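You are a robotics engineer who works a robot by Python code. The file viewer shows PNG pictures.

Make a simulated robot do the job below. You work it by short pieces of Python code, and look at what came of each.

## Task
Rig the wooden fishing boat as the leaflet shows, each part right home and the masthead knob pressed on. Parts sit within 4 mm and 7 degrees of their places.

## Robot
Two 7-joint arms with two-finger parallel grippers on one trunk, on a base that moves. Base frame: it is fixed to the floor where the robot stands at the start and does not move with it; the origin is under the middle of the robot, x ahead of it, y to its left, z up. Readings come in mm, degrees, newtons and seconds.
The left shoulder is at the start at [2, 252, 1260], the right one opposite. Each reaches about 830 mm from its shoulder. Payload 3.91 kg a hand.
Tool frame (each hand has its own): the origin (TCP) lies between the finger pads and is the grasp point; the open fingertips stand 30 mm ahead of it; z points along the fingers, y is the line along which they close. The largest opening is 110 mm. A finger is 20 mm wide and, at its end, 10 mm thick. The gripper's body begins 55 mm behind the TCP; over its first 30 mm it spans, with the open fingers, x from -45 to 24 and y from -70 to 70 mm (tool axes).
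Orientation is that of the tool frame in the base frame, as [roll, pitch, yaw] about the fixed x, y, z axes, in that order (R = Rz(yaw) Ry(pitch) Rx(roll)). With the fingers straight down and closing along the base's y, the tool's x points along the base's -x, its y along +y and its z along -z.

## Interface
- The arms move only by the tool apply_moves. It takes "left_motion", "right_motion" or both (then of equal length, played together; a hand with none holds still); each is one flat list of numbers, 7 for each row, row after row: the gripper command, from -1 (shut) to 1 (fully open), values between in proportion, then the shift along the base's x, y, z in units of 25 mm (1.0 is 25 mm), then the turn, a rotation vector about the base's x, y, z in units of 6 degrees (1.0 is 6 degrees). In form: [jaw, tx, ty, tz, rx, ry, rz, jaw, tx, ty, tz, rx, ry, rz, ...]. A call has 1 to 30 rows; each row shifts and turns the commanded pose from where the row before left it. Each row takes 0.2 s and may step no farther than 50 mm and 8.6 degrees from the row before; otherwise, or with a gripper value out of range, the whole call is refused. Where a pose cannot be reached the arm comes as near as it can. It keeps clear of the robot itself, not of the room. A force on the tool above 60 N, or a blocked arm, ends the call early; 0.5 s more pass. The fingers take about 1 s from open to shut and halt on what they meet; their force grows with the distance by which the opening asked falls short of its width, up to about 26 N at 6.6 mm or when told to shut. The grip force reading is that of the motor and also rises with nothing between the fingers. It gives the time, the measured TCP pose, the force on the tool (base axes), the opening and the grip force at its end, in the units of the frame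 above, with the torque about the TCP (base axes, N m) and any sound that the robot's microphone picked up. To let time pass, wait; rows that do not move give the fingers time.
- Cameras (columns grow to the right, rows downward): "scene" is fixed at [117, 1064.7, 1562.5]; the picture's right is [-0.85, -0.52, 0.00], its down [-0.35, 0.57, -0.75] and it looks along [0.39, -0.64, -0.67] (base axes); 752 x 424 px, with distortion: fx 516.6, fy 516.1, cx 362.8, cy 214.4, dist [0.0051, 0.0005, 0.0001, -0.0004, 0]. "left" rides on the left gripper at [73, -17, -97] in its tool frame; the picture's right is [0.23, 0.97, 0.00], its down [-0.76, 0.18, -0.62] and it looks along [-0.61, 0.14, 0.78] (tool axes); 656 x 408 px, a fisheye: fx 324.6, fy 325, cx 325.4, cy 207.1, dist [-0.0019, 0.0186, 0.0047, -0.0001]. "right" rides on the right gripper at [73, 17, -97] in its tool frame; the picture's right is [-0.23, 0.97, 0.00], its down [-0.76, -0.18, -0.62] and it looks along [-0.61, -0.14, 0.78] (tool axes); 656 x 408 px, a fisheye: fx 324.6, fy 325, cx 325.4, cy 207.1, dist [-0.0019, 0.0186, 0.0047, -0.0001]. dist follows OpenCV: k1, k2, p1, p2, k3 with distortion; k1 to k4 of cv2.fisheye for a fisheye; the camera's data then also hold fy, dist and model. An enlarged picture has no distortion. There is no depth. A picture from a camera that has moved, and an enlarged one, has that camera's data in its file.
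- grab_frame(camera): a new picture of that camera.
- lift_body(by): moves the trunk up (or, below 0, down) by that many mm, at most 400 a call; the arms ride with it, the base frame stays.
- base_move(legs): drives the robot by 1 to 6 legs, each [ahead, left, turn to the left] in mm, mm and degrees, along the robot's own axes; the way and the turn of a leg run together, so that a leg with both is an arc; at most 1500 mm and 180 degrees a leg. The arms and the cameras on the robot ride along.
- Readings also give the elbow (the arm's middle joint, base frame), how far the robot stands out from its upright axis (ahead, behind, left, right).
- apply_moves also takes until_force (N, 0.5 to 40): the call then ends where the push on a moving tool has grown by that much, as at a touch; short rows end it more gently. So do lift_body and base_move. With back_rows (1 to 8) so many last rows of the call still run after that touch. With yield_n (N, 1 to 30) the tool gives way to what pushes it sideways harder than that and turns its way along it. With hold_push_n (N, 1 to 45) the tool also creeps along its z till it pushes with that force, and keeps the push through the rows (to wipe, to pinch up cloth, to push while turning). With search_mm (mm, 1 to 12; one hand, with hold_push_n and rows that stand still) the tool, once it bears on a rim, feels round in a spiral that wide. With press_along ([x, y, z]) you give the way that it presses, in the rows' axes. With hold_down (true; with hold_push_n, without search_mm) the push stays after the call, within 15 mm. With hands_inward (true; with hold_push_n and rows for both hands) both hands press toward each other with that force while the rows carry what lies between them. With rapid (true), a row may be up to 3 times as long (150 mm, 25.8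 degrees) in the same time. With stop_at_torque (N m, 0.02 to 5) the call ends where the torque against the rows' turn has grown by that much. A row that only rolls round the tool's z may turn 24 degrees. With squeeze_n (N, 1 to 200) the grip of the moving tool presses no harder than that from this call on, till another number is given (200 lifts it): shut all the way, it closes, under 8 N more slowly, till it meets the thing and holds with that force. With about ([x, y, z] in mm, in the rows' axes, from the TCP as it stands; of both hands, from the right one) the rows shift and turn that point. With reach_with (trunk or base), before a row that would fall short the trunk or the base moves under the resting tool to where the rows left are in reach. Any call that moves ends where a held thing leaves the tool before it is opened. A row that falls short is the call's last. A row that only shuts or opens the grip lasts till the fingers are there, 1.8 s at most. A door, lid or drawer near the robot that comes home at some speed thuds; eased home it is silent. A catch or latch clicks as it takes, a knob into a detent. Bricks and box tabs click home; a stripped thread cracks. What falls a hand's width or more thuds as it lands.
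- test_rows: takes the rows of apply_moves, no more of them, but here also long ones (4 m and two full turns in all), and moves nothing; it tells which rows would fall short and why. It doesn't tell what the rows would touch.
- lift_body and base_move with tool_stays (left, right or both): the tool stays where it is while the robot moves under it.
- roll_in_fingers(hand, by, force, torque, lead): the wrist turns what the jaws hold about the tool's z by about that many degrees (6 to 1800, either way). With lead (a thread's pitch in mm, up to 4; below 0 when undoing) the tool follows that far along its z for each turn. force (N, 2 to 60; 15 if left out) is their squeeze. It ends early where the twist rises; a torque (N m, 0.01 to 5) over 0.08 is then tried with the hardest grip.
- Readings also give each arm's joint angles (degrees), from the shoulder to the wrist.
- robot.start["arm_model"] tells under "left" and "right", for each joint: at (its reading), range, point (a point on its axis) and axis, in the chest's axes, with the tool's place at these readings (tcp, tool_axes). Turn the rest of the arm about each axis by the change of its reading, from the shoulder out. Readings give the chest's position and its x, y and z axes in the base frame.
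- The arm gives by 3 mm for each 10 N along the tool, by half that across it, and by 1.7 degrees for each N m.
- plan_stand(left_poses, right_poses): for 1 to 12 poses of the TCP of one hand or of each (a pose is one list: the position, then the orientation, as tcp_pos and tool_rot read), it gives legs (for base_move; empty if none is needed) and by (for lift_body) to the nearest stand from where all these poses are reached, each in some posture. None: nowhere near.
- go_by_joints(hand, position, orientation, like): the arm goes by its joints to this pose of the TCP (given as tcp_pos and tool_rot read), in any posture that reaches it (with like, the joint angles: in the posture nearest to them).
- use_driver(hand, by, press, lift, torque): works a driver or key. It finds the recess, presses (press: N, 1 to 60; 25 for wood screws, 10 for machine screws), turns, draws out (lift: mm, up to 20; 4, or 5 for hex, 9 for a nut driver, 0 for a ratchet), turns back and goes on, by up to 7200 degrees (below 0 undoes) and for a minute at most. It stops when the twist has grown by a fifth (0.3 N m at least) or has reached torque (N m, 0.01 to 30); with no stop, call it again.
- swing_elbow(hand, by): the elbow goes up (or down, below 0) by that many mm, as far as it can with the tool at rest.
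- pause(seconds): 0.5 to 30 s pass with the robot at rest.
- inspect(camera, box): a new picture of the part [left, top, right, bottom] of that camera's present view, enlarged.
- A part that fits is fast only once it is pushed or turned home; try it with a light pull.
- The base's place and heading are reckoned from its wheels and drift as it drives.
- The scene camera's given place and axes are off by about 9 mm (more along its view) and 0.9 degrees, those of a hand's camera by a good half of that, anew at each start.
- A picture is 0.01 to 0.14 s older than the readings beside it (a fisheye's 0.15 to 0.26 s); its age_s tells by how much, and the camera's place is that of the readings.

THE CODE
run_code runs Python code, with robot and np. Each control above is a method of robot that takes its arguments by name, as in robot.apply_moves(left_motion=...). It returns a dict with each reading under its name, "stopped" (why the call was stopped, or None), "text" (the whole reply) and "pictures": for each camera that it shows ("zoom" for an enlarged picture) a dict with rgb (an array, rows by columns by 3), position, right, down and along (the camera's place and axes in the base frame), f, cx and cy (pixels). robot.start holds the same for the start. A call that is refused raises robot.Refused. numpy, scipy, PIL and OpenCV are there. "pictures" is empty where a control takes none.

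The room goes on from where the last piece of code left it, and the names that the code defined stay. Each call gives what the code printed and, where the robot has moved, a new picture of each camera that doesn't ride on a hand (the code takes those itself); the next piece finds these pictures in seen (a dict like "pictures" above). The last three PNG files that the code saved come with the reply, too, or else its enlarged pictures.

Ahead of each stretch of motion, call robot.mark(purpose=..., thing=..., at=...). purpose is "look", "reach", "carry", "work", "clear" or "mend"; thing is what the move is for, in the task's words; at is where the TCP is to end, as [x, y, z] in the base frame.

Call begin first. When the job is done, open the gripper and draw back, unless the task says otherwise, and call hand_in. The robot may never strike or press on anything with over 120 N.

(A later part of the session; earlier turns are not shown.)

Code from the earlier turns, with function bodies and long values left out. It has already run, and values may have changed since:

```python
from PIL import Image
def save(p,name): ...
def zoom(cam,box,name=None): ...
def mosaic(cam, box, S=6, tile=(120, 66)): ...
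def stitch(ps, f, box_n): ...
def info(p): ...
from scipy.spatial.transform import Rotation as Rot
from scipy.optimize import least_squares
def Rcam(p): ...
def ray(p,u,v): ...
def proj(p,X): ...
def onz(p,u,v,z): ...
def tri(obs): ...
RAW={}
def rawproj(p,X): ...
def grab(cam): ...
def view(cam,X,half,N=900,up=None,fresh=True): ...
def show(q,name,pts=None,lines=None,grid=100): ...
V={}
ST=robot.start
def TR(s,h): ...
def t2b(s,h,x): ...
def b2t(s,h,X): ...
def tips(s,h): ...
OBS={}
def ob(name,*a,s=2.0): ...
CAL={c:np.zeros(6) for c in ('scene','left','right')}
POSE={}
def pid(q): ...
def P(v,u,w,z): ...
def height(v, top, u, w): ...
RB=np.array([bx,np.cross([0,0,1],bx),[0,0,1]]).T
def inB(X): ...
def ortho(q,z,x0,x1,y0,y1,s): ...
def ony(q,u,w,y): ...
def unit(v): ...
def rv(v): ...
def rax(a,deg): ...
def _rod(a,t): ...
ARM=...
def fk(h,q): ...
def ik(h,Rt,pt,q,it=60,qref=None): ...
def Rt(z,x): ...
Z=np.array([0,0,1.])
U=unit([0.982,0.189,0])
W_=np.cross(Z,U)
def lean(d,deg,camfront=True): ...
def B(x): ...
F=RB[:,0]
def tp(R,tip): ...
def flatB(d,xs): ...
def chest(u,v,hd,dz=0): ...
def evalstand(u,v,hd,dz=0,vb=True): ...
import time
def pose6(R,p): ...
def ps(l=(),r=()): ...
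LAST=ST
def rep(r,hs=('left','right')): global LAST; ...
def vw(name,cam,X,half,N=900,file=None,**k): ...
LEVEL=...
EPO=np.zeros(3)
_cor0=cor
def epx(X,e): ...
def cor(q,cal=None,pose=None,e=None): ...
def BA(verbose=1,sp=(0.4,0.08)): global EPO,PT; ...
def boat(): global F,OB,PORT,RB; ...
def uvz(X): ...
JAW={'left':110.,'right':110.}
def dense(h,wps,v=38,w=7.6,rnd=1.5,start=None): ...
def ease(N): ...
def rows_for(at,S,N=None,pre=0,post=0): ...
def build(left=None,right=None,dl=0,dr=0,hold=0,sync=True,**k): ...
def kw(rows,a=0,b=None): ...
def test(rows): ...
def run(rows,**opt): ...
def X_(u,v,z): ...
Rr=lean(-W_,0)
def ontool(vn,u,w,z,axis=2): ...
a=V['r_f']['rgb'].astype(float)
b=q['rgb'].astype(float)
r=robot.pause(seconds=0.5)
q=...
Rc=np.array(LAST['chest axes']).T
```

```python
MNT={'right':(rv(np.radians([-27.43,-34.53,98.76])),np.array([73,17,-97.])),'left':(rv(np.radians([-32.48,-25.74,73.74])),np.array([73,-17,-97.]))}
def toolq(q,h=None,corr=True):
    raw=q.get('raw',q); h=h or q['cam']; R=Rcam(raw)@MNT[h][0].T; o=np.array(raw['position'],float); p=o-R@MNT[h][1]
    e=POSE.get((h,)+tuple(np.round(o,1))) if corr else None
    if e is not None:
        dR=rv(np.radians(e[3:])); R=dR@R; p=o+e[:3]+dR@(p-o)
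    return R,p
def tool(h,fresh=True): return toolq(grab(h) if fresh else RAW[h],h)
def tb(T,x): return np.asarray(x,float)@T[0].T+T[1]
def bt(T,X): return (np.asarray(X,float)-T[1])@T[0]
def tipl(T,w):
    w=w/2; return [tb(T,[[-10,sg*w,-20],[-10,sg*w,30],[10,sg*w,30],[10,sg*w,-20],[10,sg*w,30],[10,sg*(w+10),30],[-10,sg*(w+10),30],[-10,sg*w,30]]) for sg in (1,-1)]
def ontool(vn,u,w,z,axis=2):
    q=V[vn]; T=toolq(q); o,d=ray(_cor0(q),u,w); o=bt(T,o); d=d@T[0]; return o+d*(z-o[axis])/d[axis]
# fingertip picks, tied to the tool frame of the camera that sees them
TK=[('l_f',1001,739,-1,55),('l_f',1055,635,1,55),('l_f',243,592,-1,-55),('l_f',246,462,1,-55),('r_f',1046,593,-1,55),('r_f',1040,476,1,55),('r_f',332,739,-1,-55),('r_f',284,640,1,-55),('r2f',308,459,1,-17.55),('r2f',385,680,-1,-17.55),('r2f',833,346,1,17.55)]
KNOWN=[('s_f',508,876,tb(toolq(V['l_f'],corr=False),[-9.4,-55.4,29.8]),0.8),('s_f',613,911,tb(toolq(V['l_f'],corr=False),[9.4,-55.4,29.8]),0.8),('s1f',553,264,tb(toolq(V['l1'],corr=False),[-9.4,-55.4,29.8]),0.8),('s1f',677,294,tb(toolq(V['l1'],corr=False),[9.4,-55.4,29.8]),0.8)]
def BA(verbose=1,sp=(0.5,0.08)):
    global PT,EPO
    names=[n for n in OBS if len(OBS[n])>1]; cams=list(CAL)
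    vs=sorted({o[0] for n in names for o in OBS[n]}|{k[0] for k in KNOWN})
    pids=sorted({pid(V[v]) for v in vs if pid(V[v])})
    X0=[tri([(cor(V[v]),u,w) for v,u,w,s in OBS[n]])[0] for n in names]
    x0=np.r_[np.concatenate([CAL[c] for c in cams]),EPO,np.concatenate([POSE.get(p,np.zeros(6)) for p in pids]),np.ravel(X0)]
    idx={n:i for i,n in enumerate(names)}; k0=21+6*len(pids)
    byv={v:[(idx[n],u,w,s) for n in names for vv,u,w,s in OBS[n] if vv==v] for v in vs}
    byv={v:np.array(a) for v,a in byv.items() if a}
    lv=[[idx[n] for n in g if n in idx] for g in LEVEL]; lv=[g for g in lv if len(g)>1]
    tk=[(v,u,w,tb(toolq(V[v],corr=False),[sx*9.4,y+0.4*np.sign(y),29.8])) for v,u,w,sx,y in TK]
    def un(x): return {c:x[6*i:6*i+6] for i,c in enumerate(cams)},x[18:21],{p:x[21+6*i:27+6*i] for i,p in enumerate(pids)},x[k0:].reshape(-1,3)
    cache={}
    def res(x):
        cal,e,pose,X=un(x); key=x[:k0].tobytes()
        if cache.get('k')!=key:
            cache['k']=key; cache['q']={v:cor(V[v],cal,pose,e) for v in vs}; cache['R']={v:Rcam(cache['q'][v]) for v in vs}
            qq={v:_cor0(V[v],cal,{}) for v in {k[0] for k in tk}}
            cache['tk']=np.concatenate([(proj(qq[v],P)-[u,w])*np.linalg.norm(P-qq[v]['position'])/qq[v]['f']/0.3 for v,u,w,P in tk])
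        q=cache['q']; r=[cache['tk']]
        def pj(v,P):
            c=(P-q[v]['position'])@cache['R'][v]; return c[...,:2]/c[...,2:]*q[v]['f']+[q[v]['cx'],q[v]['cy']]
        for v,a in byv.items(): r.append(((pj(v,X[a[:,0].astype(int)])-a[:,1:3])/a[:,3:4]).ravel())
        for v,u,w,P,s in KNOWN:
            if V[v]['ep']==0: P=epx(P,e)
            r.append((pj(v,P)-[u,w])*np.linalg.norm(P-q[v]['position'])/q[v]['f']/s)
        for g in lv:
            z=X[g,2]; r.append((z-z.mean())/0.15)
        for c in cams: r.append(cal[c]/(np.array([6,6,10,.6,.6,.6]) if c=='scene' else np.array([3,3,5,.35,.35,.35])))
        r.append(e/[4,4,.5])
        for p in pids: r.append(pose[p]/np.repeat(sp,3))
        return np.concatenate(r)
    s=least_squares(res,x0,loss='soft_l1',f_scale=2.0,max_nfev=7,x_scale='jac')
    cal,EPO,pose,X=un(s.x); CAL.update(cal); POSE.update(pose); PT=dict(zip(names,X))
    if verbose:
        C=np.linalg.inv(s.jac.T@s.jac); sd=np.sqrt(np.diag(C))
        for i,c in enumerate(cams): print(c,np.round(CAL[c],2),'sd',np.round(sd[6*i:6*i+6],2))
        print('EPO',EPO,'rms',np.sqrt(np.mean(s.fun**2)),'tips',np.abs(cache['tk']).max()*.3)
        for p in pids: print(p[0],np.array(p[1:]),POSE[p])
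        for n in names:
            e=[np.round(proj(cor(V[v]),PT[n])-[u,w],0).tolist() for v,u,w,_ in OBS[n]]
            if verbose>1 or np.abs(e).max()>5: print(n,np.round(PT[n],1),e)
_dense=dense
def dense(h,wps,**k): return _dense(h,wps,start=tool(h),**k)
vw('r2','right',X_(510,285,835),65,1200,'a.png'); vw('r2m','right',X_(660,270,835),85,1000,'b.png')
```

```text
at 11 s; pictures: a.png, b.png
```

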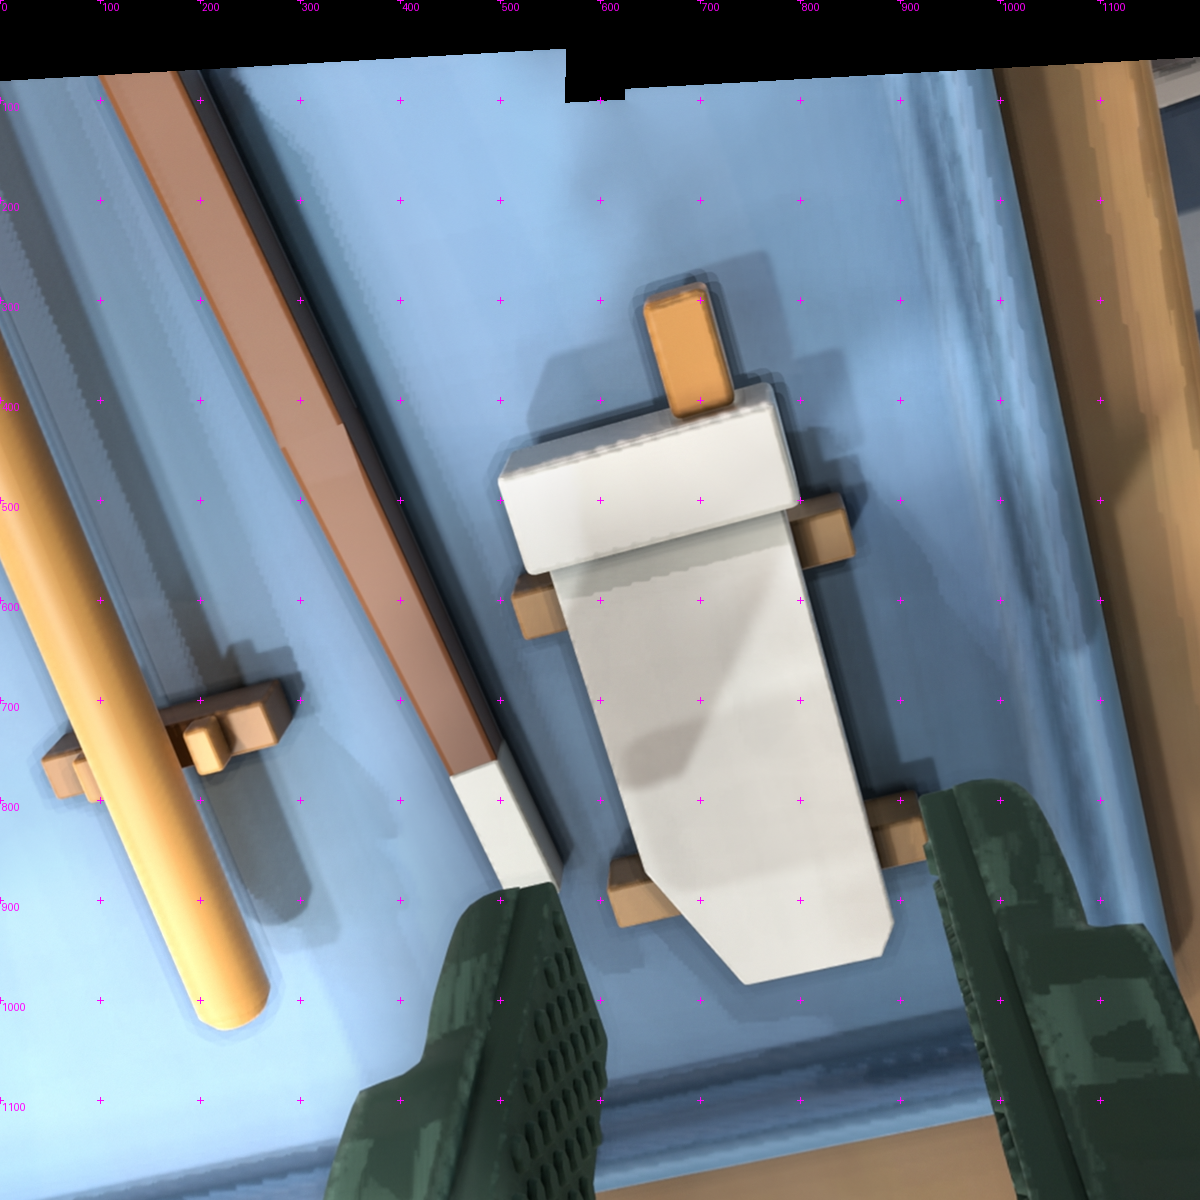

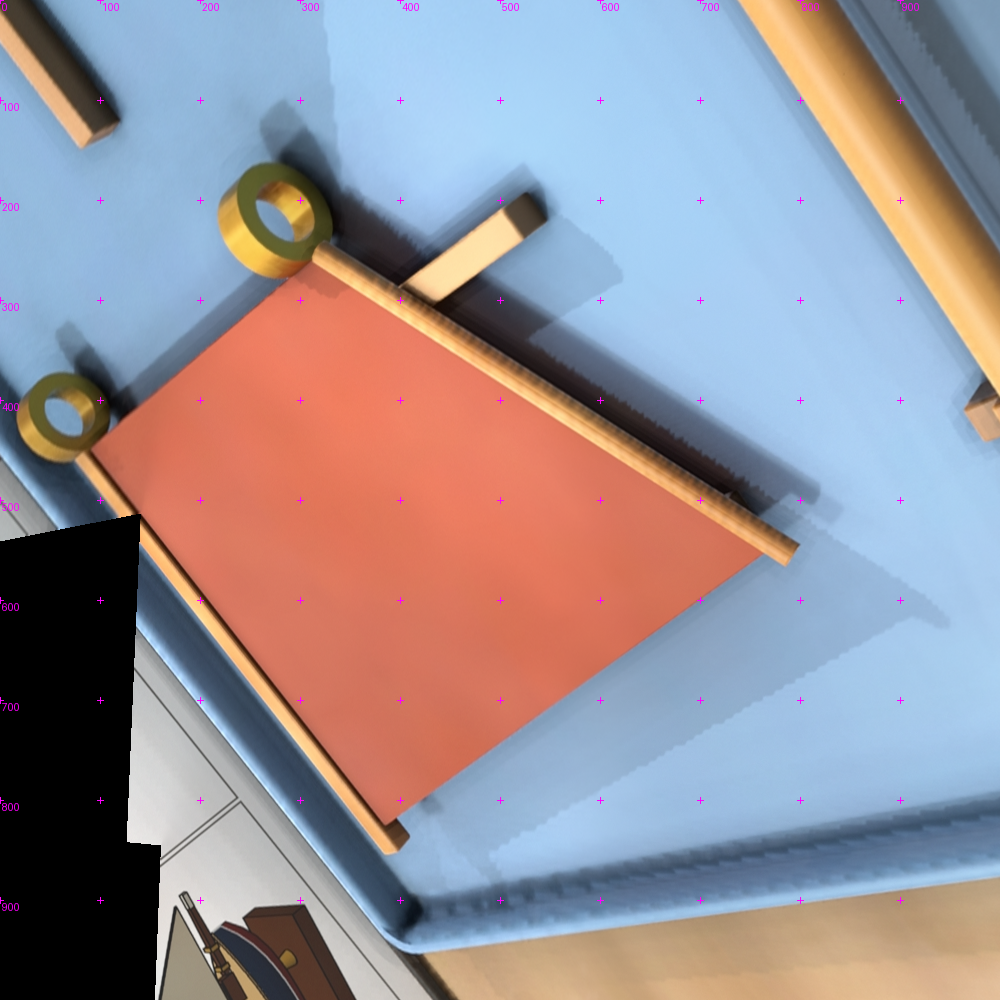

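```python
R='r2'
ob('rh1',R,497,479,s=3);ob('rh2',R,773,402,s=3);ob('rh3',R,798,505,s=3);ob('rh4',R,529,576,s=3);ob('bw1',R,451,777);ob('bw2',R,496,762)
ob('rb1',R,745,984,'l_tray1',688,293,'r_tray1',641,276,'s_tray1',581,668);ob('rb2',R,645,873,'l_tray1',595,332,'s_tray1',571,603);ob('rb3',R,881,956,'l_tray1',683,210,'r_tray1',657,199,'s_tray1',665,686)
LEVEL.append(['rb1','rb2','rb3'])
R='r2m'
ob('ringG',R,285,212);ob('ringB',R,71,412);ob('peak',R,763,553);ob('clew',R,388,824);ob('mtack',R,91,453);ob('mb1',R,503,210);ob('mb2',R,524,238);ob('jb11',R,81,149);ob('jb12',R,98,138)
BA(1); boat()
for n in ['rh1','rh2','rh3','rh4','rb1','rb2','rb3','bw1','bw2','bw3','bw4','bh1','bh2','mb1','jb11','ringG','ringB','clew','peak','mfoot','mtip']: print(n,uvz(PT[n]))
print('floor',height('s_tray2',PT['cD'],454,620),height('s_tray2',PT['H4'],517,361),height('s_main',PT['jb11'],812,353),height('s_tray1',PT['bw4'],471,638))
zb=PT['rb1'][2]
for u,w in [(552,573),(786,511),(893,922)]: print('blade',uvz(P('r2',u,w,zb)))
for u,w in [(511,597),(525,639),(607,883),(620,927),(856,557)]: print('batten',uvz(P('r2',u,w,zb-6)))
for u,w in [(101,81),(166,78),(284,449),(339,425)]: print('bowsprit',uvz(P('r2',u,w,PT['bh1'][2])))
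T=tool('right'); print(uvz(T[1]),T[0].T@U,T[0].T@W_)
```

```text
scene [ 6.25 -1.14 -6.68  0.1  -0.77  0.06] sd [1.43 1.44 1.8  0.09 0.09 0.11]
left [-0.89 -0.07  1.64  0.19  0.11  0.12] sd [0.38 0.65 0.35 0.13 0.12 0.1 ]
right [-1.82  1.49 -8.29  0.54 -0.06  0.39] sd [0.28 0.35 0.52 0.12 0.09 0.08]
EPO [ 0.27 -0.   -0.02] rms 7.968491223546188 tips 2.101368948919528
left [ 235.3  450.  1239.1] [ 0.1   0.02 -0.24 -0.01  0.   -0.02]
left [ 281.7  684.2 1238.2] [-0.13  0.16  0.4   0.03 -0.01  0.07]
right [ 358.1   20.4 1181.2] [ 0.17 -0.06  0.22  0.02 -0.03 -0.02]
right [431.8 321.3 993.6] [-0.01 -0.   -0.   -0.    0.   -0.  ]
right [ 481.6  284.4 1182.7] [-0.71 -0.14 -0.46 -0.04  0.21  0.03]
jb11 [602.9 290.2 822.5] [[-7.0, 32.0], [-2.0, -20.0], [21.0, -18.0], [199.0, -188.0]]
jb12 [597.7 289.1 821.9] [[-8.0, 35.0], [-3.0, -21.0], [21.0, -16.0], [200.0, -198.0]]
rb3 [418.9 419.9 837.4] [[6.0, 3.0], [-5.0, 0.0], [-1.0, 1.0], [-2.0, 3.0]]
boat [526.23 658.71 919.33] -80.93842081600657
rh1 [516.8  263.59 840.27]
rh2 [486.61 263.41 840.09]
rh3 [486.62 275.26 840.05]
rh4 [516.93 275.15 840.04]
rb1 [507.57 333.25 837.22]
rb2 [515.5  315.33 836.08]
rb3 [490.73 333.19 837.41]
bw1 [535.98 300.11 829.93]
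bw2 [529.85 299.46 829.78]
bw3 [527.56 319.49 829.29]
bw4 [533.98 320.23 829.16]
bh1 [546.35 207.44 831.9 ]
bh2 [538.67 206.21 832.03]
mb1 [632.24 224.02 829.04]
jb11 [646.85 171.01 822.49]
ringG [670.29 202.2  832.65]
ringB [766.26 201.94 833.22]
clew [767.21 321.82 834.01]
peak [626.61 292.8  833.35]
mfoot [570.58 322.09 836.96]
mtip [570.41  98.22 834.93]
floor 823.2419034833194 822.4952762835189 824.9366003434892 823.9726297074128
blade [515.22 276.26 837.22]
blade [488.56 276.29 837.22]
blade [488.92 328.59 837.22]
batten [521.77 279.49 831.22]
batten [521.75 284.88 831.22]
batten [521.57 318.15 831.22]
batten [521.75 324.48 831.22]
batten [482.41 285.36 831.22]
bowsprit [546.09 213.09 831.9 ]
bowsprit [539.3  214.79 831.9 ]
bowsprit [541.11 255.64 831.9 ]
bowsprit [534.14 254.75 831.9 ]
[501.38 307.05 896.65] [-0. -1. -0.] [-1.  0.  0.]
at 11 s; pictures: none, as the robot has not moved
```

```python
OBS['jb11'].pop();OBS['jb12'].pop(); ob('jb21','r2m',81,149);ob('jb22','r2m',98,138); OBS['rb3']=[o for o in OBS['rb3'] if o[0] in('r2','r_tray1','s_tray1')]
import inspect as _i
_ls=least_squares
def least_squares(f,x0,**k):
    if 'max_nfev' in k: k['max_nfev']=25; k['x_scale']=1.0; k['ftol']=1e-4
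    return _ls(f,x0,**k)
t=time.time(); BA(1); boat(); print(time.time()-t)
for n in ['rh1','rh2','rh3','rh4','rb1','rb2','rb3','bw1','bw2','bw3','bw4','bh1','bh2','mb1','jb11','ringG','ringB','clew','peak','mfoot','mtip']: print(n,uvz(PT[n]))
print('floor',height('s_tray2',PT['cD'],454,620),height('s_tray2',PT['H4'],517,361),height('s_main',PT['jb11'],812,353),height('s_tray1',PT['bw4'],471,638))
zb=PT['rb1'][2]
for u,w in [(552,573),(786,511),(893,922)]: print('blade',uvz(P('r2',u,w,zb)))
for u,w in [(511,597),(525,639),(607,883),(620,927),(856,557)]: print('batten',uvz(P('r2',u,w,zb-6)))
for u,w in [(101,81),(166,78),(284,449),(339,425)]: print('bowsprit',uvz(P('r2',u,w,PT['bh1'][2])))
T=tool('right'); print(uvz(T[1]),T[0].T@U,T[0].T@W_)
```

```text
scene [ 7.75  4.27 -4.28  0.44 -0.86  0.18] sd [1.27 1.16 1.73 0.08 0.08 0.09]
left [-0.21 -2.41  1.56 -0.06 -0.06 -0.09] sd [0.36 0.36 0.33 0.12 0.11 0.08]
right [ -1.72   0.69 -10.     0.3   -0.2    0.33] sd [0.27 0.3  0.38 0.1  0.08 0.07]
EPO [ 1.21  0.21 -0.04] rms 0.5240170691361048 tips 0.5525802171158145
left [ 235.3  450.  1239.1] [-0.15  0.02 -0.31  0.    0.02 -0.06]
left [ 281.7  684.2 1238.2] [-0.15  0.08  0.32  0.02 -0.02  0.04]
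right [ 358.1   20.4 1181.2] [ 0.26  0.03  0.3   0.01 -0.04  0.01]
right [431.8 321.3 993.6] [-0.17 -0.21  0.11  0.01  0.04 -0.01]
right [ 481.6  284.4 1182.7] [-0.43  0.01 -1.13 -0.06  0.11  0.05]
mb1 [578.8 338.6 830.5] [[1.0, 1.0], [-1.0, 1.0], [6.0, 1.0], [1.0, 0.0], [-1.0, -2.0]]
boat [526.24 657.88 918.48] -80.83334772015871
9.391918420791626
rh1 [517.25 262.64 840.4 ]
rh2 [486.94 262.51 840.37]
rh3 [486.98 274.29 840.36]
rh4 [517.31 274.19 840.37]
rb1 [508.03 332.31 837.31]
rb2 [515.66 314.46 837.24]
rb3 [491.18 332.13 837.4 ]
bw1 [536.4  299.19 830.26]
bw2 [530.31 298.61 830.16]
bw3 [528.16 318.45 829.4 ]
bw4 [534.58 319.16 829.28]
bh1 [546.85 206.55 832.6 ]
bh2 [539.17 205.3  832.61]
mb1 [632.39 223.07 830.51]
jb11 [646.8  166.36 830.58]
ringG [670.47 201.13 834.06]
ringB [766.95 200.75 834.18]
clew [767.79 320.61 834.83]
peak [626.75 291.66 834.59]
mfoot [570.96 321.01 837.21]
mtip [570.83  97.19 836.08]
floor 824.255108854155 823.9604026486061 823.58985459508 824.1610245615701
blade [515.27 275.36 837.31]
blade [488.43 275.39 837.31]
blade [488.84 328.15 837.31]
batten [521.88 278.63 831.31]
batten [521.87 284.05 831.31]
batten [521.75 317.62 831.31]
batten [521.94 324.01 831.31]
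batten [482.26 284.54 831.31]
bowsprit [546.02 211.81 832.6 ]
bowsprit [539.21 213.53 832.6 ]
bowsprit [541.12 254.49 832.6 ]
bowsprit [534.12 253.6  832.6 ]
[501.14 306.89 896.77] [-0. -1. -0.] [-1.  0.  0.]
at 11 s; pictures: none, as the robot has not moved
```

```python
robot.mark(purpose='reach',thing='rudder',at=[float(x) for x in X_(502,302,861.6)])
rows=build(right=[(Rr,X_(502,302,861.6),35)],v=14,hold=0)
r=run(rows)
T=tool('right'); print(uvz(T[1]))
def grip(h,w=-1,n=2,**k):
    j=-1 if w<0 else w/55-1
    r=robot.apply_moves(**{h+'_motion':[j,0,0,0,0,0,0]*n},**k); JAW[h]=(j+1)*55; rep(r,(h,)); return r
if not r['stopped'] and abs(T[1][2]-861.6)<1.2:
    grip('right',n=2,squeeze_n=20)
vw('r3','right',X_(505,290,835),50,900,'a.png',lines=tipl(tool('right'),LAST['right_gripper_width']))
```

```text
t 11.9 stopped None
  right [436.2 390.4 861.2] [-179.7   -0.1  -79.1] F [ 0.5  0.6 -0.3] w 35.1 g 0.0 q [  75.  -11. -103.   73.   71.  -76.   -2.]
   ["right joints allow a turn about the tool's z of: [190.0, -170.0]", 'stops so far: 1']
[502.46 302.45 861.25]
t 12.8 stopped None
  right [436.2 390.2 861. ] [-179.6   -0.2  -79.1] F [ 0.9  0.6 -0.1] w 25.9 g 17.6 q [  75.  -11. -103.   73.   70.  -76.   -2.]
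   ["right joints allow a turn about the tool's z of: [190.0, -170.0]", 'stops so far: 1']
at 13 s; pictures: scene, a.png
```

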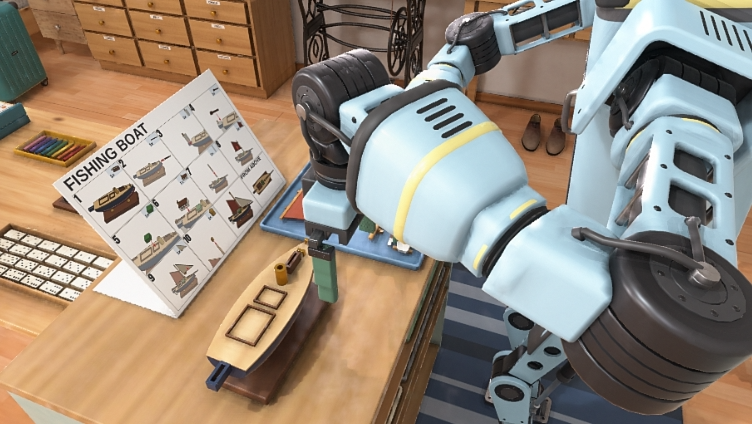

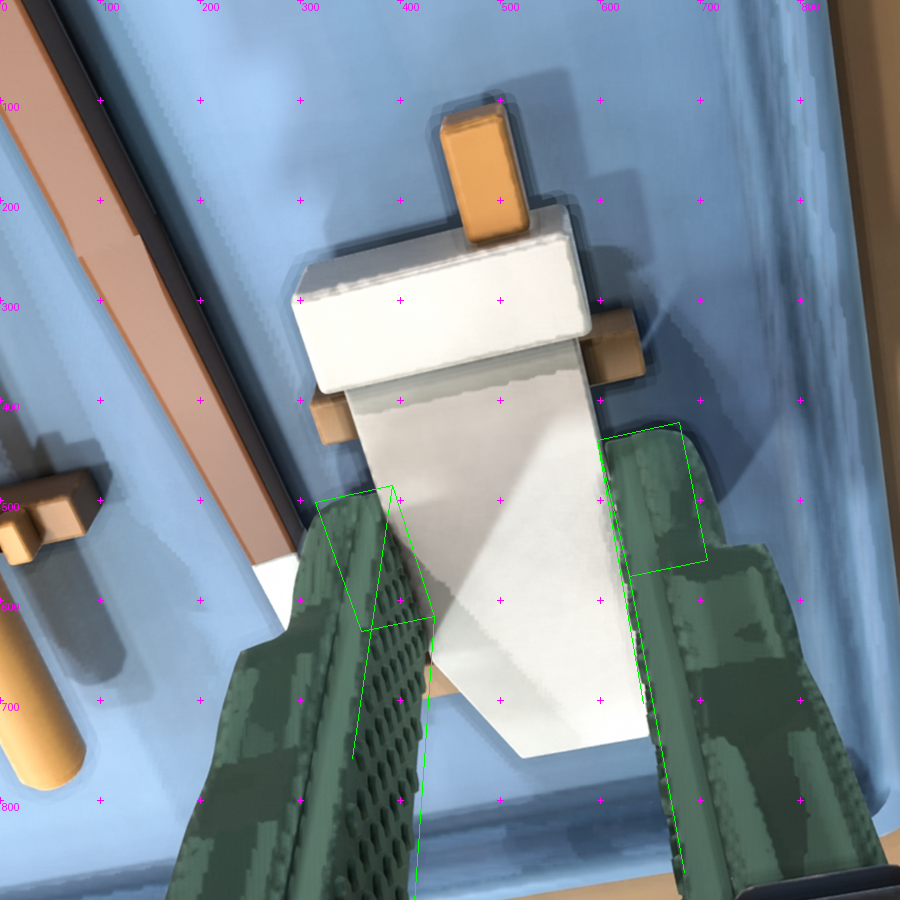

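```python
from scipy.spatial import cKDTree
def boxp(x0,x1,y0,y1,z0,z1,d=5):
    g=np.stack(np.meshgrid(*[np.linspace(a,b,max(2,int((b-a)/d)+1)) for a,b in ((x0,x1),(y0,y1),(z0,z1))],indexing='ij'),-1)
    m=np.zeros(g.shape[:3],bool); m[[0,-1]]=1; m[:,[0,-1]]=1; m[:,:,[0,-1]]=1; return g[m]
def hand(h,w):
    w=w/2; sy=-17 if h=='left' else 17
    P=[boxp(-10,10,w,w+10,10,30,3),boxp(-10,10,-w-10,-w,10,30,3),boxp(-12,12,w,w+17,-55,10),boxp(-12,12,-w-17,-w,-55,10),boxp(-45,24,-70,70,-85,-55,8),boxp(-60,30,-68,68,-125,-85,10),boxp(30,100,sy-28,sy+28,-135,-82,10),boxp(-50,50,-50,50,-240,-125,14)]
    return np.concatenate(P)
def clr(Tl,wl,Tr,wr): return cKDTree(tb(Tl,hand('left',wl))).query(tb(Tr,hand('right',wr)))[0].min()
def comp(A,B_): return A[0]@B_[0],A[0]@B_[1]+A[1]
def inv(A): return A[0].T,-A[0].T@A[1]
def frame(f,s,o): f=unit(f); s=unit(np.asarray(s,float)-f*(f@s)); return np.array([f,np.cross(s,f),s]).T,np.asarray(o,float)
def follow(h,poses,q=None):
    Rc=np.array(LAST['chest axes']).T; pc=np.array(LAST['chest position']); q=np.array(LAST[h+'_joint angles']) if q is None else q; out=[]
    for Ps in poses:
        q,e,mg,J=ik(h,Rc.T@Ps[0],Rc.T@(Ps[1]-pc),q,14); out.append((q,e,mg,J@Rc.T+pc))
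    return out
def samp(h,wps,start=None,n=None):
    at,S=_dense(h,wps,start=start or tool(h)); return [at(x) for x in np.linspace(0,S,n or int(S)+2)]
def chk(h,wps,start=None,q=None):
    o=follow(h,samp(h,wps,start),q); print(h,'max err %.1f min margin %.0f'%(max(x[1] for x in o),min(x[2] for x in o)),'end',np.round(o[-1][0]),'elbow',np.round(uvz(o[-1][3][3]))); return o[-1][0]
TA=tool('right'); RUD0=frame(U,-W_,X_(502.2,274.3,834.5)); rud_in_A=comp(inv(TA),RUD0); print(rud_in_A)
B_in_rud=(Rt([0,0,-1],[-1,0,0]),np.array([0,0,31.5]))
def horud(az,beta,o):
    h=U*np.cos(np.radians(az))-W_*np.sin(np.radians(az)); s=-h*np.cos(np.radians(beta))+Z*np.sin(np.radians(beta))
    return frame(np.cross(h,Z),s,o)
heel=(PT['bh1']+PT['bh2'])/2; tip=(PT['bw3']+PT['bw4'])/2; bs=unit((heel-tip)*[1,1,0]); print('len',np.linalg.norm(heel-tip),uvz(bs))
Rb=lean(bs,30); Rput=lean(-F,30)
def attip(R,X,x=0): return (R,np.asarray(X,float)-R@np.array([x,0,30.]))
g0=heel-bs*66; g0[2]=824.3+5; print(uvz(g0))
pick=attip(Rb,g0); pre=(Rb,pick[1]+Z*30)
q1=chk('left',[(Rb,pre[1]+Z*70+W_*30),pre,pick])
mid=lambda a: lean(rax(Z,a)@bs,30)
put=attip(Rput,B([56+66+55,0,5.5])); 
print(np.degrees(np.arctan2(np.cross(bs,-F)[2],bs@-F)))
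for sg in (1,-1):
    tot=172.3 if sg>0 else -187.7
    q2=chk('left',[(Rb,pick[1]+Z*50),(mid(tot/3),pick[1]+Z*130+U*25),(mid(tot*2/3),put[1]+Z*25-U*25),put],pick,q1)
    if sg>0: q2p=q2
for az,beta,o in [(35,35,(520,220,1020)),(50,40,(520,220,1020)),(50,40,(500,200,1000)),(70,45,(520,220,1000))]:
    H=horud(az,beta,X_(*o)); A=comp(H,inv(rud_in_A)); Bp=comp(H,B_in_rud); print(az,beta,'clear',round(clr(Bp,30,A,26),1))
    chk('right',[(TA[0],TA[1]+Z*50),A]); chk('left',[(Bp[0],Bp[1]-Bp[0][:,2]*40),Bp],(put[0],put[1]+Z*60),q2p)
```

```text
(array([[-0.  ,  0.  ,  1.  ],
       [-1.  , -0.01, -0.  ],
       [ 0.01, -1.  ,  0.  ]]), array([27.93,  0.46, 26.66]))
len 113.52527372750794 [ 0.1  -0.99  0.  ]
[536.24 271.58 829.3 ]
left max err 106.8 min margin 0 end [-66. 147.  24. 109. 132.   3. 129.] elbow [ 454.  591. 1318.]
172.38687224720238
left max err 621.2 min margin 0 end [-66. 147.  94. 144. 164. 115. 124.] elbow [ 455.  576. 1348.]
left max err 156.5 min margin 0 end [-66. 147.  54.  92.  87. -83. -18.] elbow [ 458.  581. 1329.]
35 35 clear 17.7
right max err 0.0 min margin 12 end [ 86.  13. -87.  80. 114. -83.  98.] elbow [ 491. -132. 1196.]
left max err 720.5 min margin 0 end [-66. 147. 140. 144. 164. 115. 101.] elbow [ 443.  585. 1367.]
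50 40 clear 17.7
right max err 0.0 min margin 12 end [ 80.  20. -82.  89. 111. -75. 111.] elbow [ 475. -173. 1169.]
left max err 759.4 min margin 0 end [-66. 147. 147. 144. 164. 115.  70.] elbow [ 441.  587. 1368.]
50 40 clear 17.7
right max err 0.0 min margin 12 end [ 77.  25. -83.  94. 109. -73. 112.] elbow [ 463. -197. 1158.]
left max err 762.2 min margin 0 end [-66. 147. 142. 144. 164. 115.  72.] elbow [ 443.  586. 1367.]
70 45 clear 17.7
right max err 0.0 min margin 12 end [ 71.  29. -79. 101. 101. -60. 130.] elbow [ 443. -219. 1131.]
left max err 788.7 min margin 0 end [-66. 147. 145. 144. 164. 115.  38.] elbow [ 442.  587. 1368.]
at 13 s; pictures: none, as the robot has not moved
```

```python
def testw(left=None,right=None):
    k={}
    for h,w in (('left',left),('right',right)):
        if not w: continue
        R,p=tool(h); rows=[]
        for wp in w:
            Rn=R if wp[0] is None else wp[0]
            rows+=[0.,*((wp[1]-p)/25),*(np.degrees(Rot.from_matrix(Rn@R.T).as_rotvec())/6)]; R,p=Rn,wp[1]
        k[h+'_motion']=[float(x) for x in rows]
    print(robot.test_rows(**k)['text'])
def ik(h,Rt,pt,q,it=60,qref=None):
    m=ARM[h]; q=np.array(q,float); mid=m['rng'].mean(1); hw=(m['rng'][:,1]-m['rng'][:,0])/2
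    for k in range(it):
        R,p,Ps,As=fk(h,q)
        e=np.r_[(pt-p)/200,Rot.from_matrix(Rt@R.T).as_rotvec()]
        J=np.r_[np.cross(As,p-Ps).T/200,As.T]
        Ji=J.T@np.linalg.inv(J@J.T+2e-3*np.eye(6))
        x=(q-mid)/hw; g=-(0.12*x**7+0.02*x)*(k<it-5)
        N=np.eye(7)-np.linalg.pinv(J)@J
        dq=Ji@e+N@g; dq*=min(1,0.2/max(1e-9,np.abs(dq).max()))
        q=np.clip(q+np.degrees(dq),m['rng'][:,0],m['rng'][:,1])
    R,p,Ps,As=fk(h,q)
    return q,np.linalg.norm(pt-p)+np.degrees(np.linalg.norm(Rot.from_matrix(Rt@R.T).as_rotvec())),np.min(hw-np.abs(q-mid)),Ps
w1=[(Rb,pre[1]+Z*70+W_*30),pre,pick]
w2=lambda tot:[(Rb,pick[1]+Z*50),(mid(tot/3),pick[1]+Z*130+U*25),(mid(tot*2/3),put[1]+Z*25-U*25),put]
testw(left=w1); testw(left=w1+w2(172.4)); testw(left=w1+w2(-187.6))
q1=chk('left',w1); q2p=chk('left',w2(172.4),pick,q1); chk('left',w2(-187.6),pick,q1)
for az,beta,o in [(35,35,(520,220,1020)),(50,40,(520,220,1020))]:
    H=horud(az,beta,X_(*o)); A=comp(H,inv(rud_in_A)); Bp=comp(H,B_in_rud)
    rp=comp((RB,B([-183,0,70])),B_in_rud)
    testw(left=w1+w2(172.4)+[(put[0],put[1]+Z*60),(Bp[0],Bp[1]-Bp[0][:,2]*40),Bp,(Bp[0],Bp[1]-Bp[0][:,2]*60),rp]); testw(right=[(TA[0],TA[1]+Z*50),A])
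    chk('left',[(Bp[0],Bp[1]-Bp[0][:,2]*40),Bp],(put[0],put[1]+Z*60),q2p)
```

```text
left hand would fall short: row 1, 2, 3 (row 1: the arm would meet the other arm; short by 25.0 mm and 7.0 degrees; the last pose is in reach with the trunk moved by -150.0 mm; with reach_with the robot looks for a place from which the rows are in reach)
left hand would fall short: row 1, 2, 3, 4, 5, 6, 7 (row 1: the arm would meet the other arm; short by 25.0 mm and 7.0 degrees; another posture of the arm reaches the last pose; with reach_with the robot looks for a place from which the rows are in reach)
left hand would fall short: row 1, 2, 3, 4, 5, 6 (row 1: the arm would meet the other arm; short by 25.0 mm and 7.0 degrees; another posture of the arm reaches the last pose; with reach_with the robot looks for a place from which the rows are in reach)
left max err 107.0 min margin 0 end [-66. 147.  24. 109. 131.   4. 131.] elbow [ 454.  591. 1317.]
left max err 618.8 min margin 0 end [-66. 147.  93. 144. 164. 115. 123.] elbow [ 455.  576. 1348.]
left max err 155.5 min margin 0 end [-66. 147.  53.  92.  88. -82. -18.] elbow [ 458.  581. 1328.]
left hand would fall short: row 1, 2, 3, 4, 5, 6, 7, 8, 9, 10, 11, 12 (row 1: the arm would meet the other arm; short by 25.0 mm and 7.0 degrees; another posture of the arm reaches the last pose; with reach_with the robot looks for a place from which the rows are in reach)
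every row is in reach
left max err 738.2 min margin 0 end [-66. 147. 145. 144. 164. 115. 100.] elbow [ 442.  587. 1368.]
left hand would fall short: row 1, 2, 3, 4, 5, 6, 7, 8, 9, 10, 11, 12 (row 1: the arm would meet the other arm; short by 25.0 mm and 7.0 degrees; another posture of the arm reaches the last pose; with reach_with the robot looks for a place from which the rows are in reach)
every row is in reach
left max err 760.2 min margin 0 end [-66. 147. 147. 144. 164. 115.  71.] elbow [ 441.  587. 1368.]
at 13 s; pictures: scene
```

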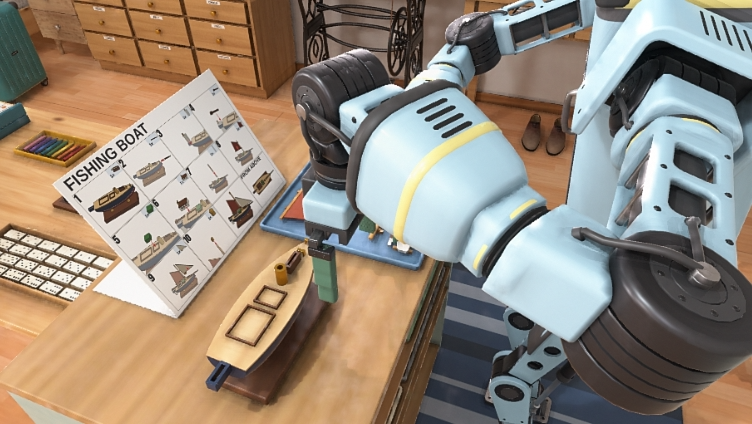

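```python
def testw(left=None,right=None,dl=0,dr=0):
    k={}
    for h,w,d in (('left',left,dl),('right',right,dr)):
        if not w: continue
        R,p=tool(h); rows=[0.]*7*d
        for wp in w:
            Rn=R if wp[0] is None else wp[0]
            rows+=[0.,*((wp[1]-p)/25),*(np.degrees(Rot.from_matrix(Rn@R.T).as_rotvec())/6)]; R,p=Rn,wp[1]
        k[h+'_motion']=[float(x) for x in rows]
    n=max(len(v) for v in k.values())
    for h in k: k[h]+=[0.]*(n-len(k[h]))
    print(robot.test_rows(**k)['text'])
H=horud(45,40,X_(520,220,1010)); A=comp(H,inv(rud_in_A)); Bp=comp(H,B_in_rud); rp=comp((RB,B([-183,0,70])),B_in_rud)
Aw=(A[0],A[1]-W_*170-U*20)
wr=[(TA[0],TA[1]+Z*50),Aw]
testw(left=w1,right=wr,dl=2); testw(left=w1+w2(172.4),right=wr,dl=2)
wl=w1+w2(172.4)+[(put[0],put[1]+Z*60),(Bp[0],Bp[1]-Bp[0][:,2]*40),Bp,(Bp[0],Bp[1]-Bp[0][:,2]*60),rp]
testw(left=wl,right=wr+[Aw]*8+[A,A,A,Aw],dl=2)
print(uvz(A[1]),uvz(A[0][:,2]),uvz(Bp[1]),uvz(Bp[0][:,2]))
q0=np.array(LAST['left_joint angles']); q0[1]=80
q1=chk('left',w1,q=q0); q2p=chk('left',w2(172.4),pick,q1)
chk('left',[(Bp[0],Bp[1]-Bp[0][:,2]*40),Bp],(put[0],put[1]+Z*60),q2p)
sl=samp('left',w1[:1]+w1[1:],n=20)[-1]; print(clr(pick,14,Aw,26),clr(put,8,Aw,26),[round(clr(s[:2],8,Aw,26)) for s in samp('left',w2(172.4),pick,12)])
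```

```text
every row is in reach
left hand would fall short: row 8, 9 (row 8: the arm would meet the robot's body; short by 82.0 mm and 54.0 degrees; another posture of the arm reaches the last pose; with reach_with the robot looks for a place from which the rows are in reach)
left hand would fall short: row 8, 9, 10, 11, 12, 13, 14 (row 8: the arm would meet the robot's body; short by 82.0 mm and 54.0 degrees; another posture of the arm reaches the last pose; with reach_with the robot looks for a place from which the rows are in reach)
[ 547.1   192.58 1012.31] [-0.46  0.45 -0.76] [ 502.94  237.06 1030.25] [ 0.54 -0.54 -0.64]
left max err 107.0 min margin 0 end [-66. 147.  24. 109. 131.   4. 131.] elbow [ 454.  591. 1317.]
left max err 618.8 min margin 0 end [-66. 147.  93. 144. 164. 115. 123.] elbow [ 455.  576. 1348.]
left max err 762.5 min margin 0 end [-66. 147. 146. 144. 164. 115.  78.] elbow [ 441.  587. 1368.]
183.2420585342776 127.1869306512779 [183, 186, 184, 187, 178, 178, 186, 180, 145, 123, 132, 127]
at 13 s; pictures: scene
```

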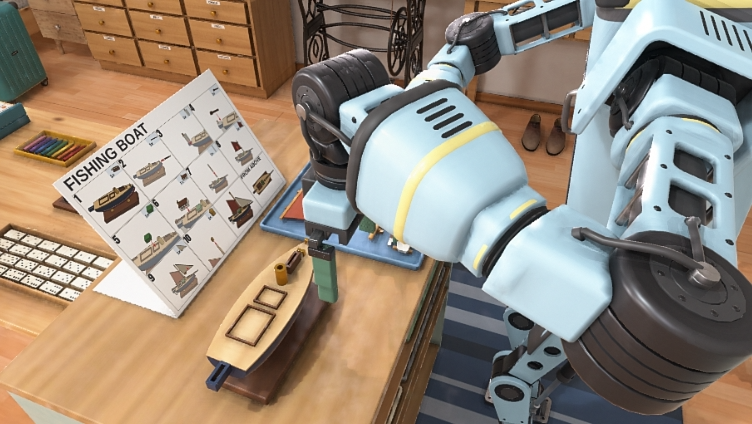

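```python
midt=lambda a,t: lean(rax(Z,a)@bs,t)
def W2(pick,put,tot=-187.6): return [(pick[0],pick[1]+Z*45),(midt(tot/3,12),pick[1]+Z*125+U*25+W_*10),(midt(tot*2/3,10),put[1]+Z*35-U*30),put]
wl=w1+W2(pick,put)+[attip(Rput,B([122,0,5.5])),(put[0],put[1]+Z*60),(Bp[0],Bp[1]-Bp[0][:,2]*40),Bp,(Bp[0],Bp[1]-Bp[0][:,2]*60),rp]
testw(left=wl,right=wr+[Aw]*9+[A,A,A,Aw],dl=2)
q1=np.array([24,27,-38,106,53,-79,138.]); q2p=chk('left',W2(pick,put),pick,q1); chk('left',[(Bp[0],Bp[1]-Bp[0][:,2]*40),Bp],(put[0],put[1]+Z*60),q2p)
rows=build(left=[(Rb,pre[1]+Z*60+W_*25,14),(Rb,pre[1],14,20)],right=[(TA[0],TA[1]+Z*45,None,22),Aw],dl=6,hold=2,sync=False)
test(rows)
def simrows(h,r):
    R,p=tool(h); out=[]
    for x in r: R=rv(np.radians(x[4:]*6))@R; p=p+x[1:4]*25; out.append((R,p,(x[0]+1)*55))
    return out
def rowclr(rows):
    N=len(next(iter(rows.values()))); S={h:simrows(h,rows[h]) if h in rows else [(*tool(h),JAW[h])]*N for h in ('left','right')}
    print('hand clearance',[round(clr(a[:2],a[2],b[:2],b[2])) for a,b in zip(S['left'],S['right'])]); return S
S_=rowclr(rows); print([np.round(uvz(tb(s[:2],[0,0,30]))).tolist() for s in S_['left'][::3]])
```

```text
left hand would fall short: row 12, 14, 15 (row 12: joint 4 at its end (1 is at the shoulder); short by 32.0 mm and 13.0 degrees; another posture of the arm reaches the last pose; with reach_with the robot looks for a place from which the rows are in reach)
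left max err 0.0 min margin 17 end [  91.   21. -107.   86.   73.  -98.  -24.] elbow [ 490.  513. 1218.]
left max err 21.3 min margin 0 end [ 67.  48. -85. 142.  24. -63. -34.] elbow [ 387.  648. 1140.]
27 rows: left hand would fall short: row 23, 24, 25 (row 23: joint 1, 2 at its end (1 is at the shoulder); short by 21.0 mm and 0.0 degrees; the last pose is in reach with the trunk moved by -150.0 mm; with reach_with the robot looks for a place from which the rows are in reach)
hand clearance [211, 210, 213, 217, 225, 237, 240, 233, 227, 224, 225, 227, 228, 225, 213, 204, 197, 193, 193, 199, 204, 201, 197, 194, 192, 192, 192]
[[479.0, 635.0, 1112.0], [479.0, 635.0, 1112.0], [480.0, 627.0, 1107.0], [490.0, 556.0, 1066.0], [501.0, 482.0, 1024.0], [514.0, 408.0, 982.0], [528.0, 335.0, 941.0], [536.0, 287.0, 894.0], [536.0, 272.0, 859.0]]
at 13 s; pictures: scene
```

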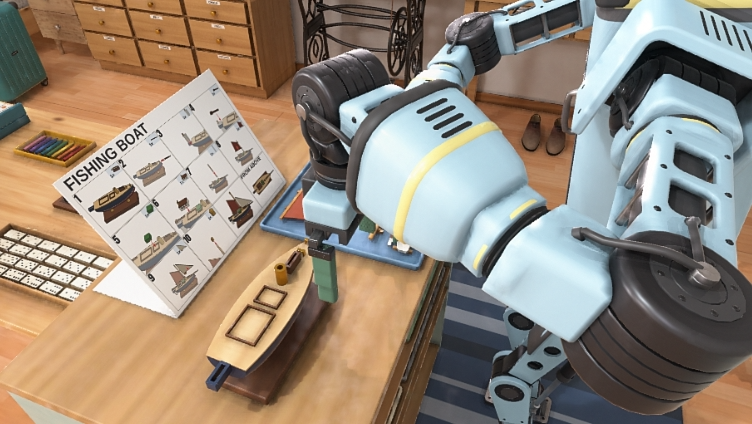

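```python
H=horud(45,40,X_(575,160,1000)); A=comp(H,inv(rud_in_A)); Bp=comp(H,B_in_rud)
Aw=(A[0],A[1]-W_*110-U*10)
wr=[(TA[0],TA[1]+Z*45,None,22),Aw]
print([round(clr(s[:2],8,Aw,26)) for s in samp('left',W2(pick,put),pick,12)])
wl=w1+W2(pick,put)+[attip(Rput,B([122,0,5.5])),(put[0],put[1]+Z*60),(Bp[0],Bp[1]-Bp[0][:,2]*40),Bp,(Bp[0],Bp[1]-Bp[0][:,2]*60),rp]
testw(left=wl,right=wr+[Aw]*9+[A,A,A,Aw],dl=2)
chk('left',[(Bp[0],Bp[1]-Bp[0][:,2]*40),Bp],(put[0],put[1]+Z*60),q2p); chk('right',wr+[A])
Rc=np.array(LAST['chest axes']).T; pc=np.array(LAST['chest position'])
J1=(Rb,pre[1]+Z*75+W_*20)
qj,e,mg,_=ik('left',Rc.T@J1[0],Rc.T@(J1[1]-pc),[35,35,-45,106,53,-79,138],40); print(qj,e,mg)
q0=np.array(LAST['left_joint angles'])
for s in np.linspace(0,1,7):
    R,p,Ps,_=fk('left',q0+(qj-q0)*s); Tt=(Rc@R,Rc@p+pc); print(uvz(tb(Tt,[0,0,30])),round(tb(Tt,hand('left',110))[:,2].min()),uvz(Rc@Ps[3]+pc))
rows=build(right=wr); test(rows)
```

```text
[188, 183, 172, 164, 173, 178, 191, 190, 180, 157, 130, 121]
every row is in reach
left max err 0.0 min margin 11 end [ 70.  35. -86. 127.  27. -61. -35.] elbow [ 433.  588. 1132.]
right max err 0.0 min margin 13 end [ 75.  20. -74.  73. 108. -89.  95.] elbow [ 469. -169. 1148.]
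[ 34.68  38.27 -37.23 118.64  66.6  -86.02 149.11] 2.9357972339717155e-13 22.89086773343402
[ 480.08  634.61 1112.09] 1112 [ 202.5   754.99 1271.11]
[ 496.82  604.41 1062.51] 1057 [ 219.26  750.98 1221.18]
[ 512.4   561.33 1018.21] 1007 [ 238.26  738.41 1173.5 ]
[525.58 506.55 981.54] 967 [ 258.83  717.64 1129.41]
[534.95 441.79 954.45] 940 [ 280.17  689.24 1090.09]
[539.01 369.26 938.39] 927 [ 301.42  654.   1056.54]
[536.27 291.58 934.27] 929 [ 321.65  612.88 1029.54]
22 rows: every row is in reach
at 13 s; pictures: scene
```

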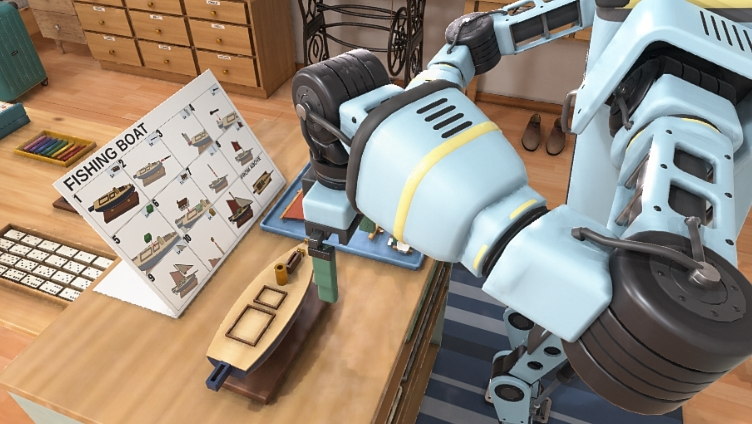

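```python
def mark(p,t,at): robot.mark(purpose=p,thing=t,at=[round(float(x),1) for x in at])
mark('carry','rudder',Aw[1])
r=run(build(right=wr))
if not r['stopped'] and r['right_gripper_width']>23:
    J1=(Rb,pre[1]+Z*90+W_*20)
    mark('reach','bowsprit',pick[1])
    p6=pose6(*J1); r=robot.go_by_joints(hand='left',position=p6[:3],orientation=p6[3:],like=[float(x) for x in qj]); rep(r,('left',))
    if not r['stopped']:
        r=run(build(left=[(Rb,pre[1]+Z*30+W_*5,14,22),(Rb,pre[1]-Z*8,14,22)],hold=2))
        T=tool('left'); vw('l3','left',heel-bs*50-Z*3,65,1200,'a.png',pts=np.array(list(PT.values())),lines=tipl(T,14))
        vw('r4','right',tb(tool('right'),[15,0,25]),50,900,'b.png')
```

```text
t 17.6 stopped None
  right [ 576.4  132.2 1002.1] [-179.8  -40.4  146. ] F [0.4 0.5 0.1] w 25.9 g 17.5 q [ 76.  36. -77.  81. 114. -90.  87.]
   ["right joints allow a turn about the tool's z of: [90.0, -260.0]", 'stops so far: 1']
t 20.9 stopped None
  left [466.6 401.9 976. ] [-180.   -29.8  -73.2] F [ 0.4 -0.7 -0.6] w 110.1 g 0.1 q [ 36.  37. -36. 120.  67. -89. 150.]
   ['stops so far: 1']
t 22.8 stopped None
  left [471.8 381.7 880.8] [179.9 -30.  -73.3] F [ 0.4 -0.2  0.2] w 14.0 g 0.1 q [ 29.  34. -42. 110.  59. -78. 143.]
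   ["left joints allow a turn about the tool's z of: [330.0, -60.0]", 'stops so far: 1']
at 23 s; pictures: scene, a.png, b.png
```

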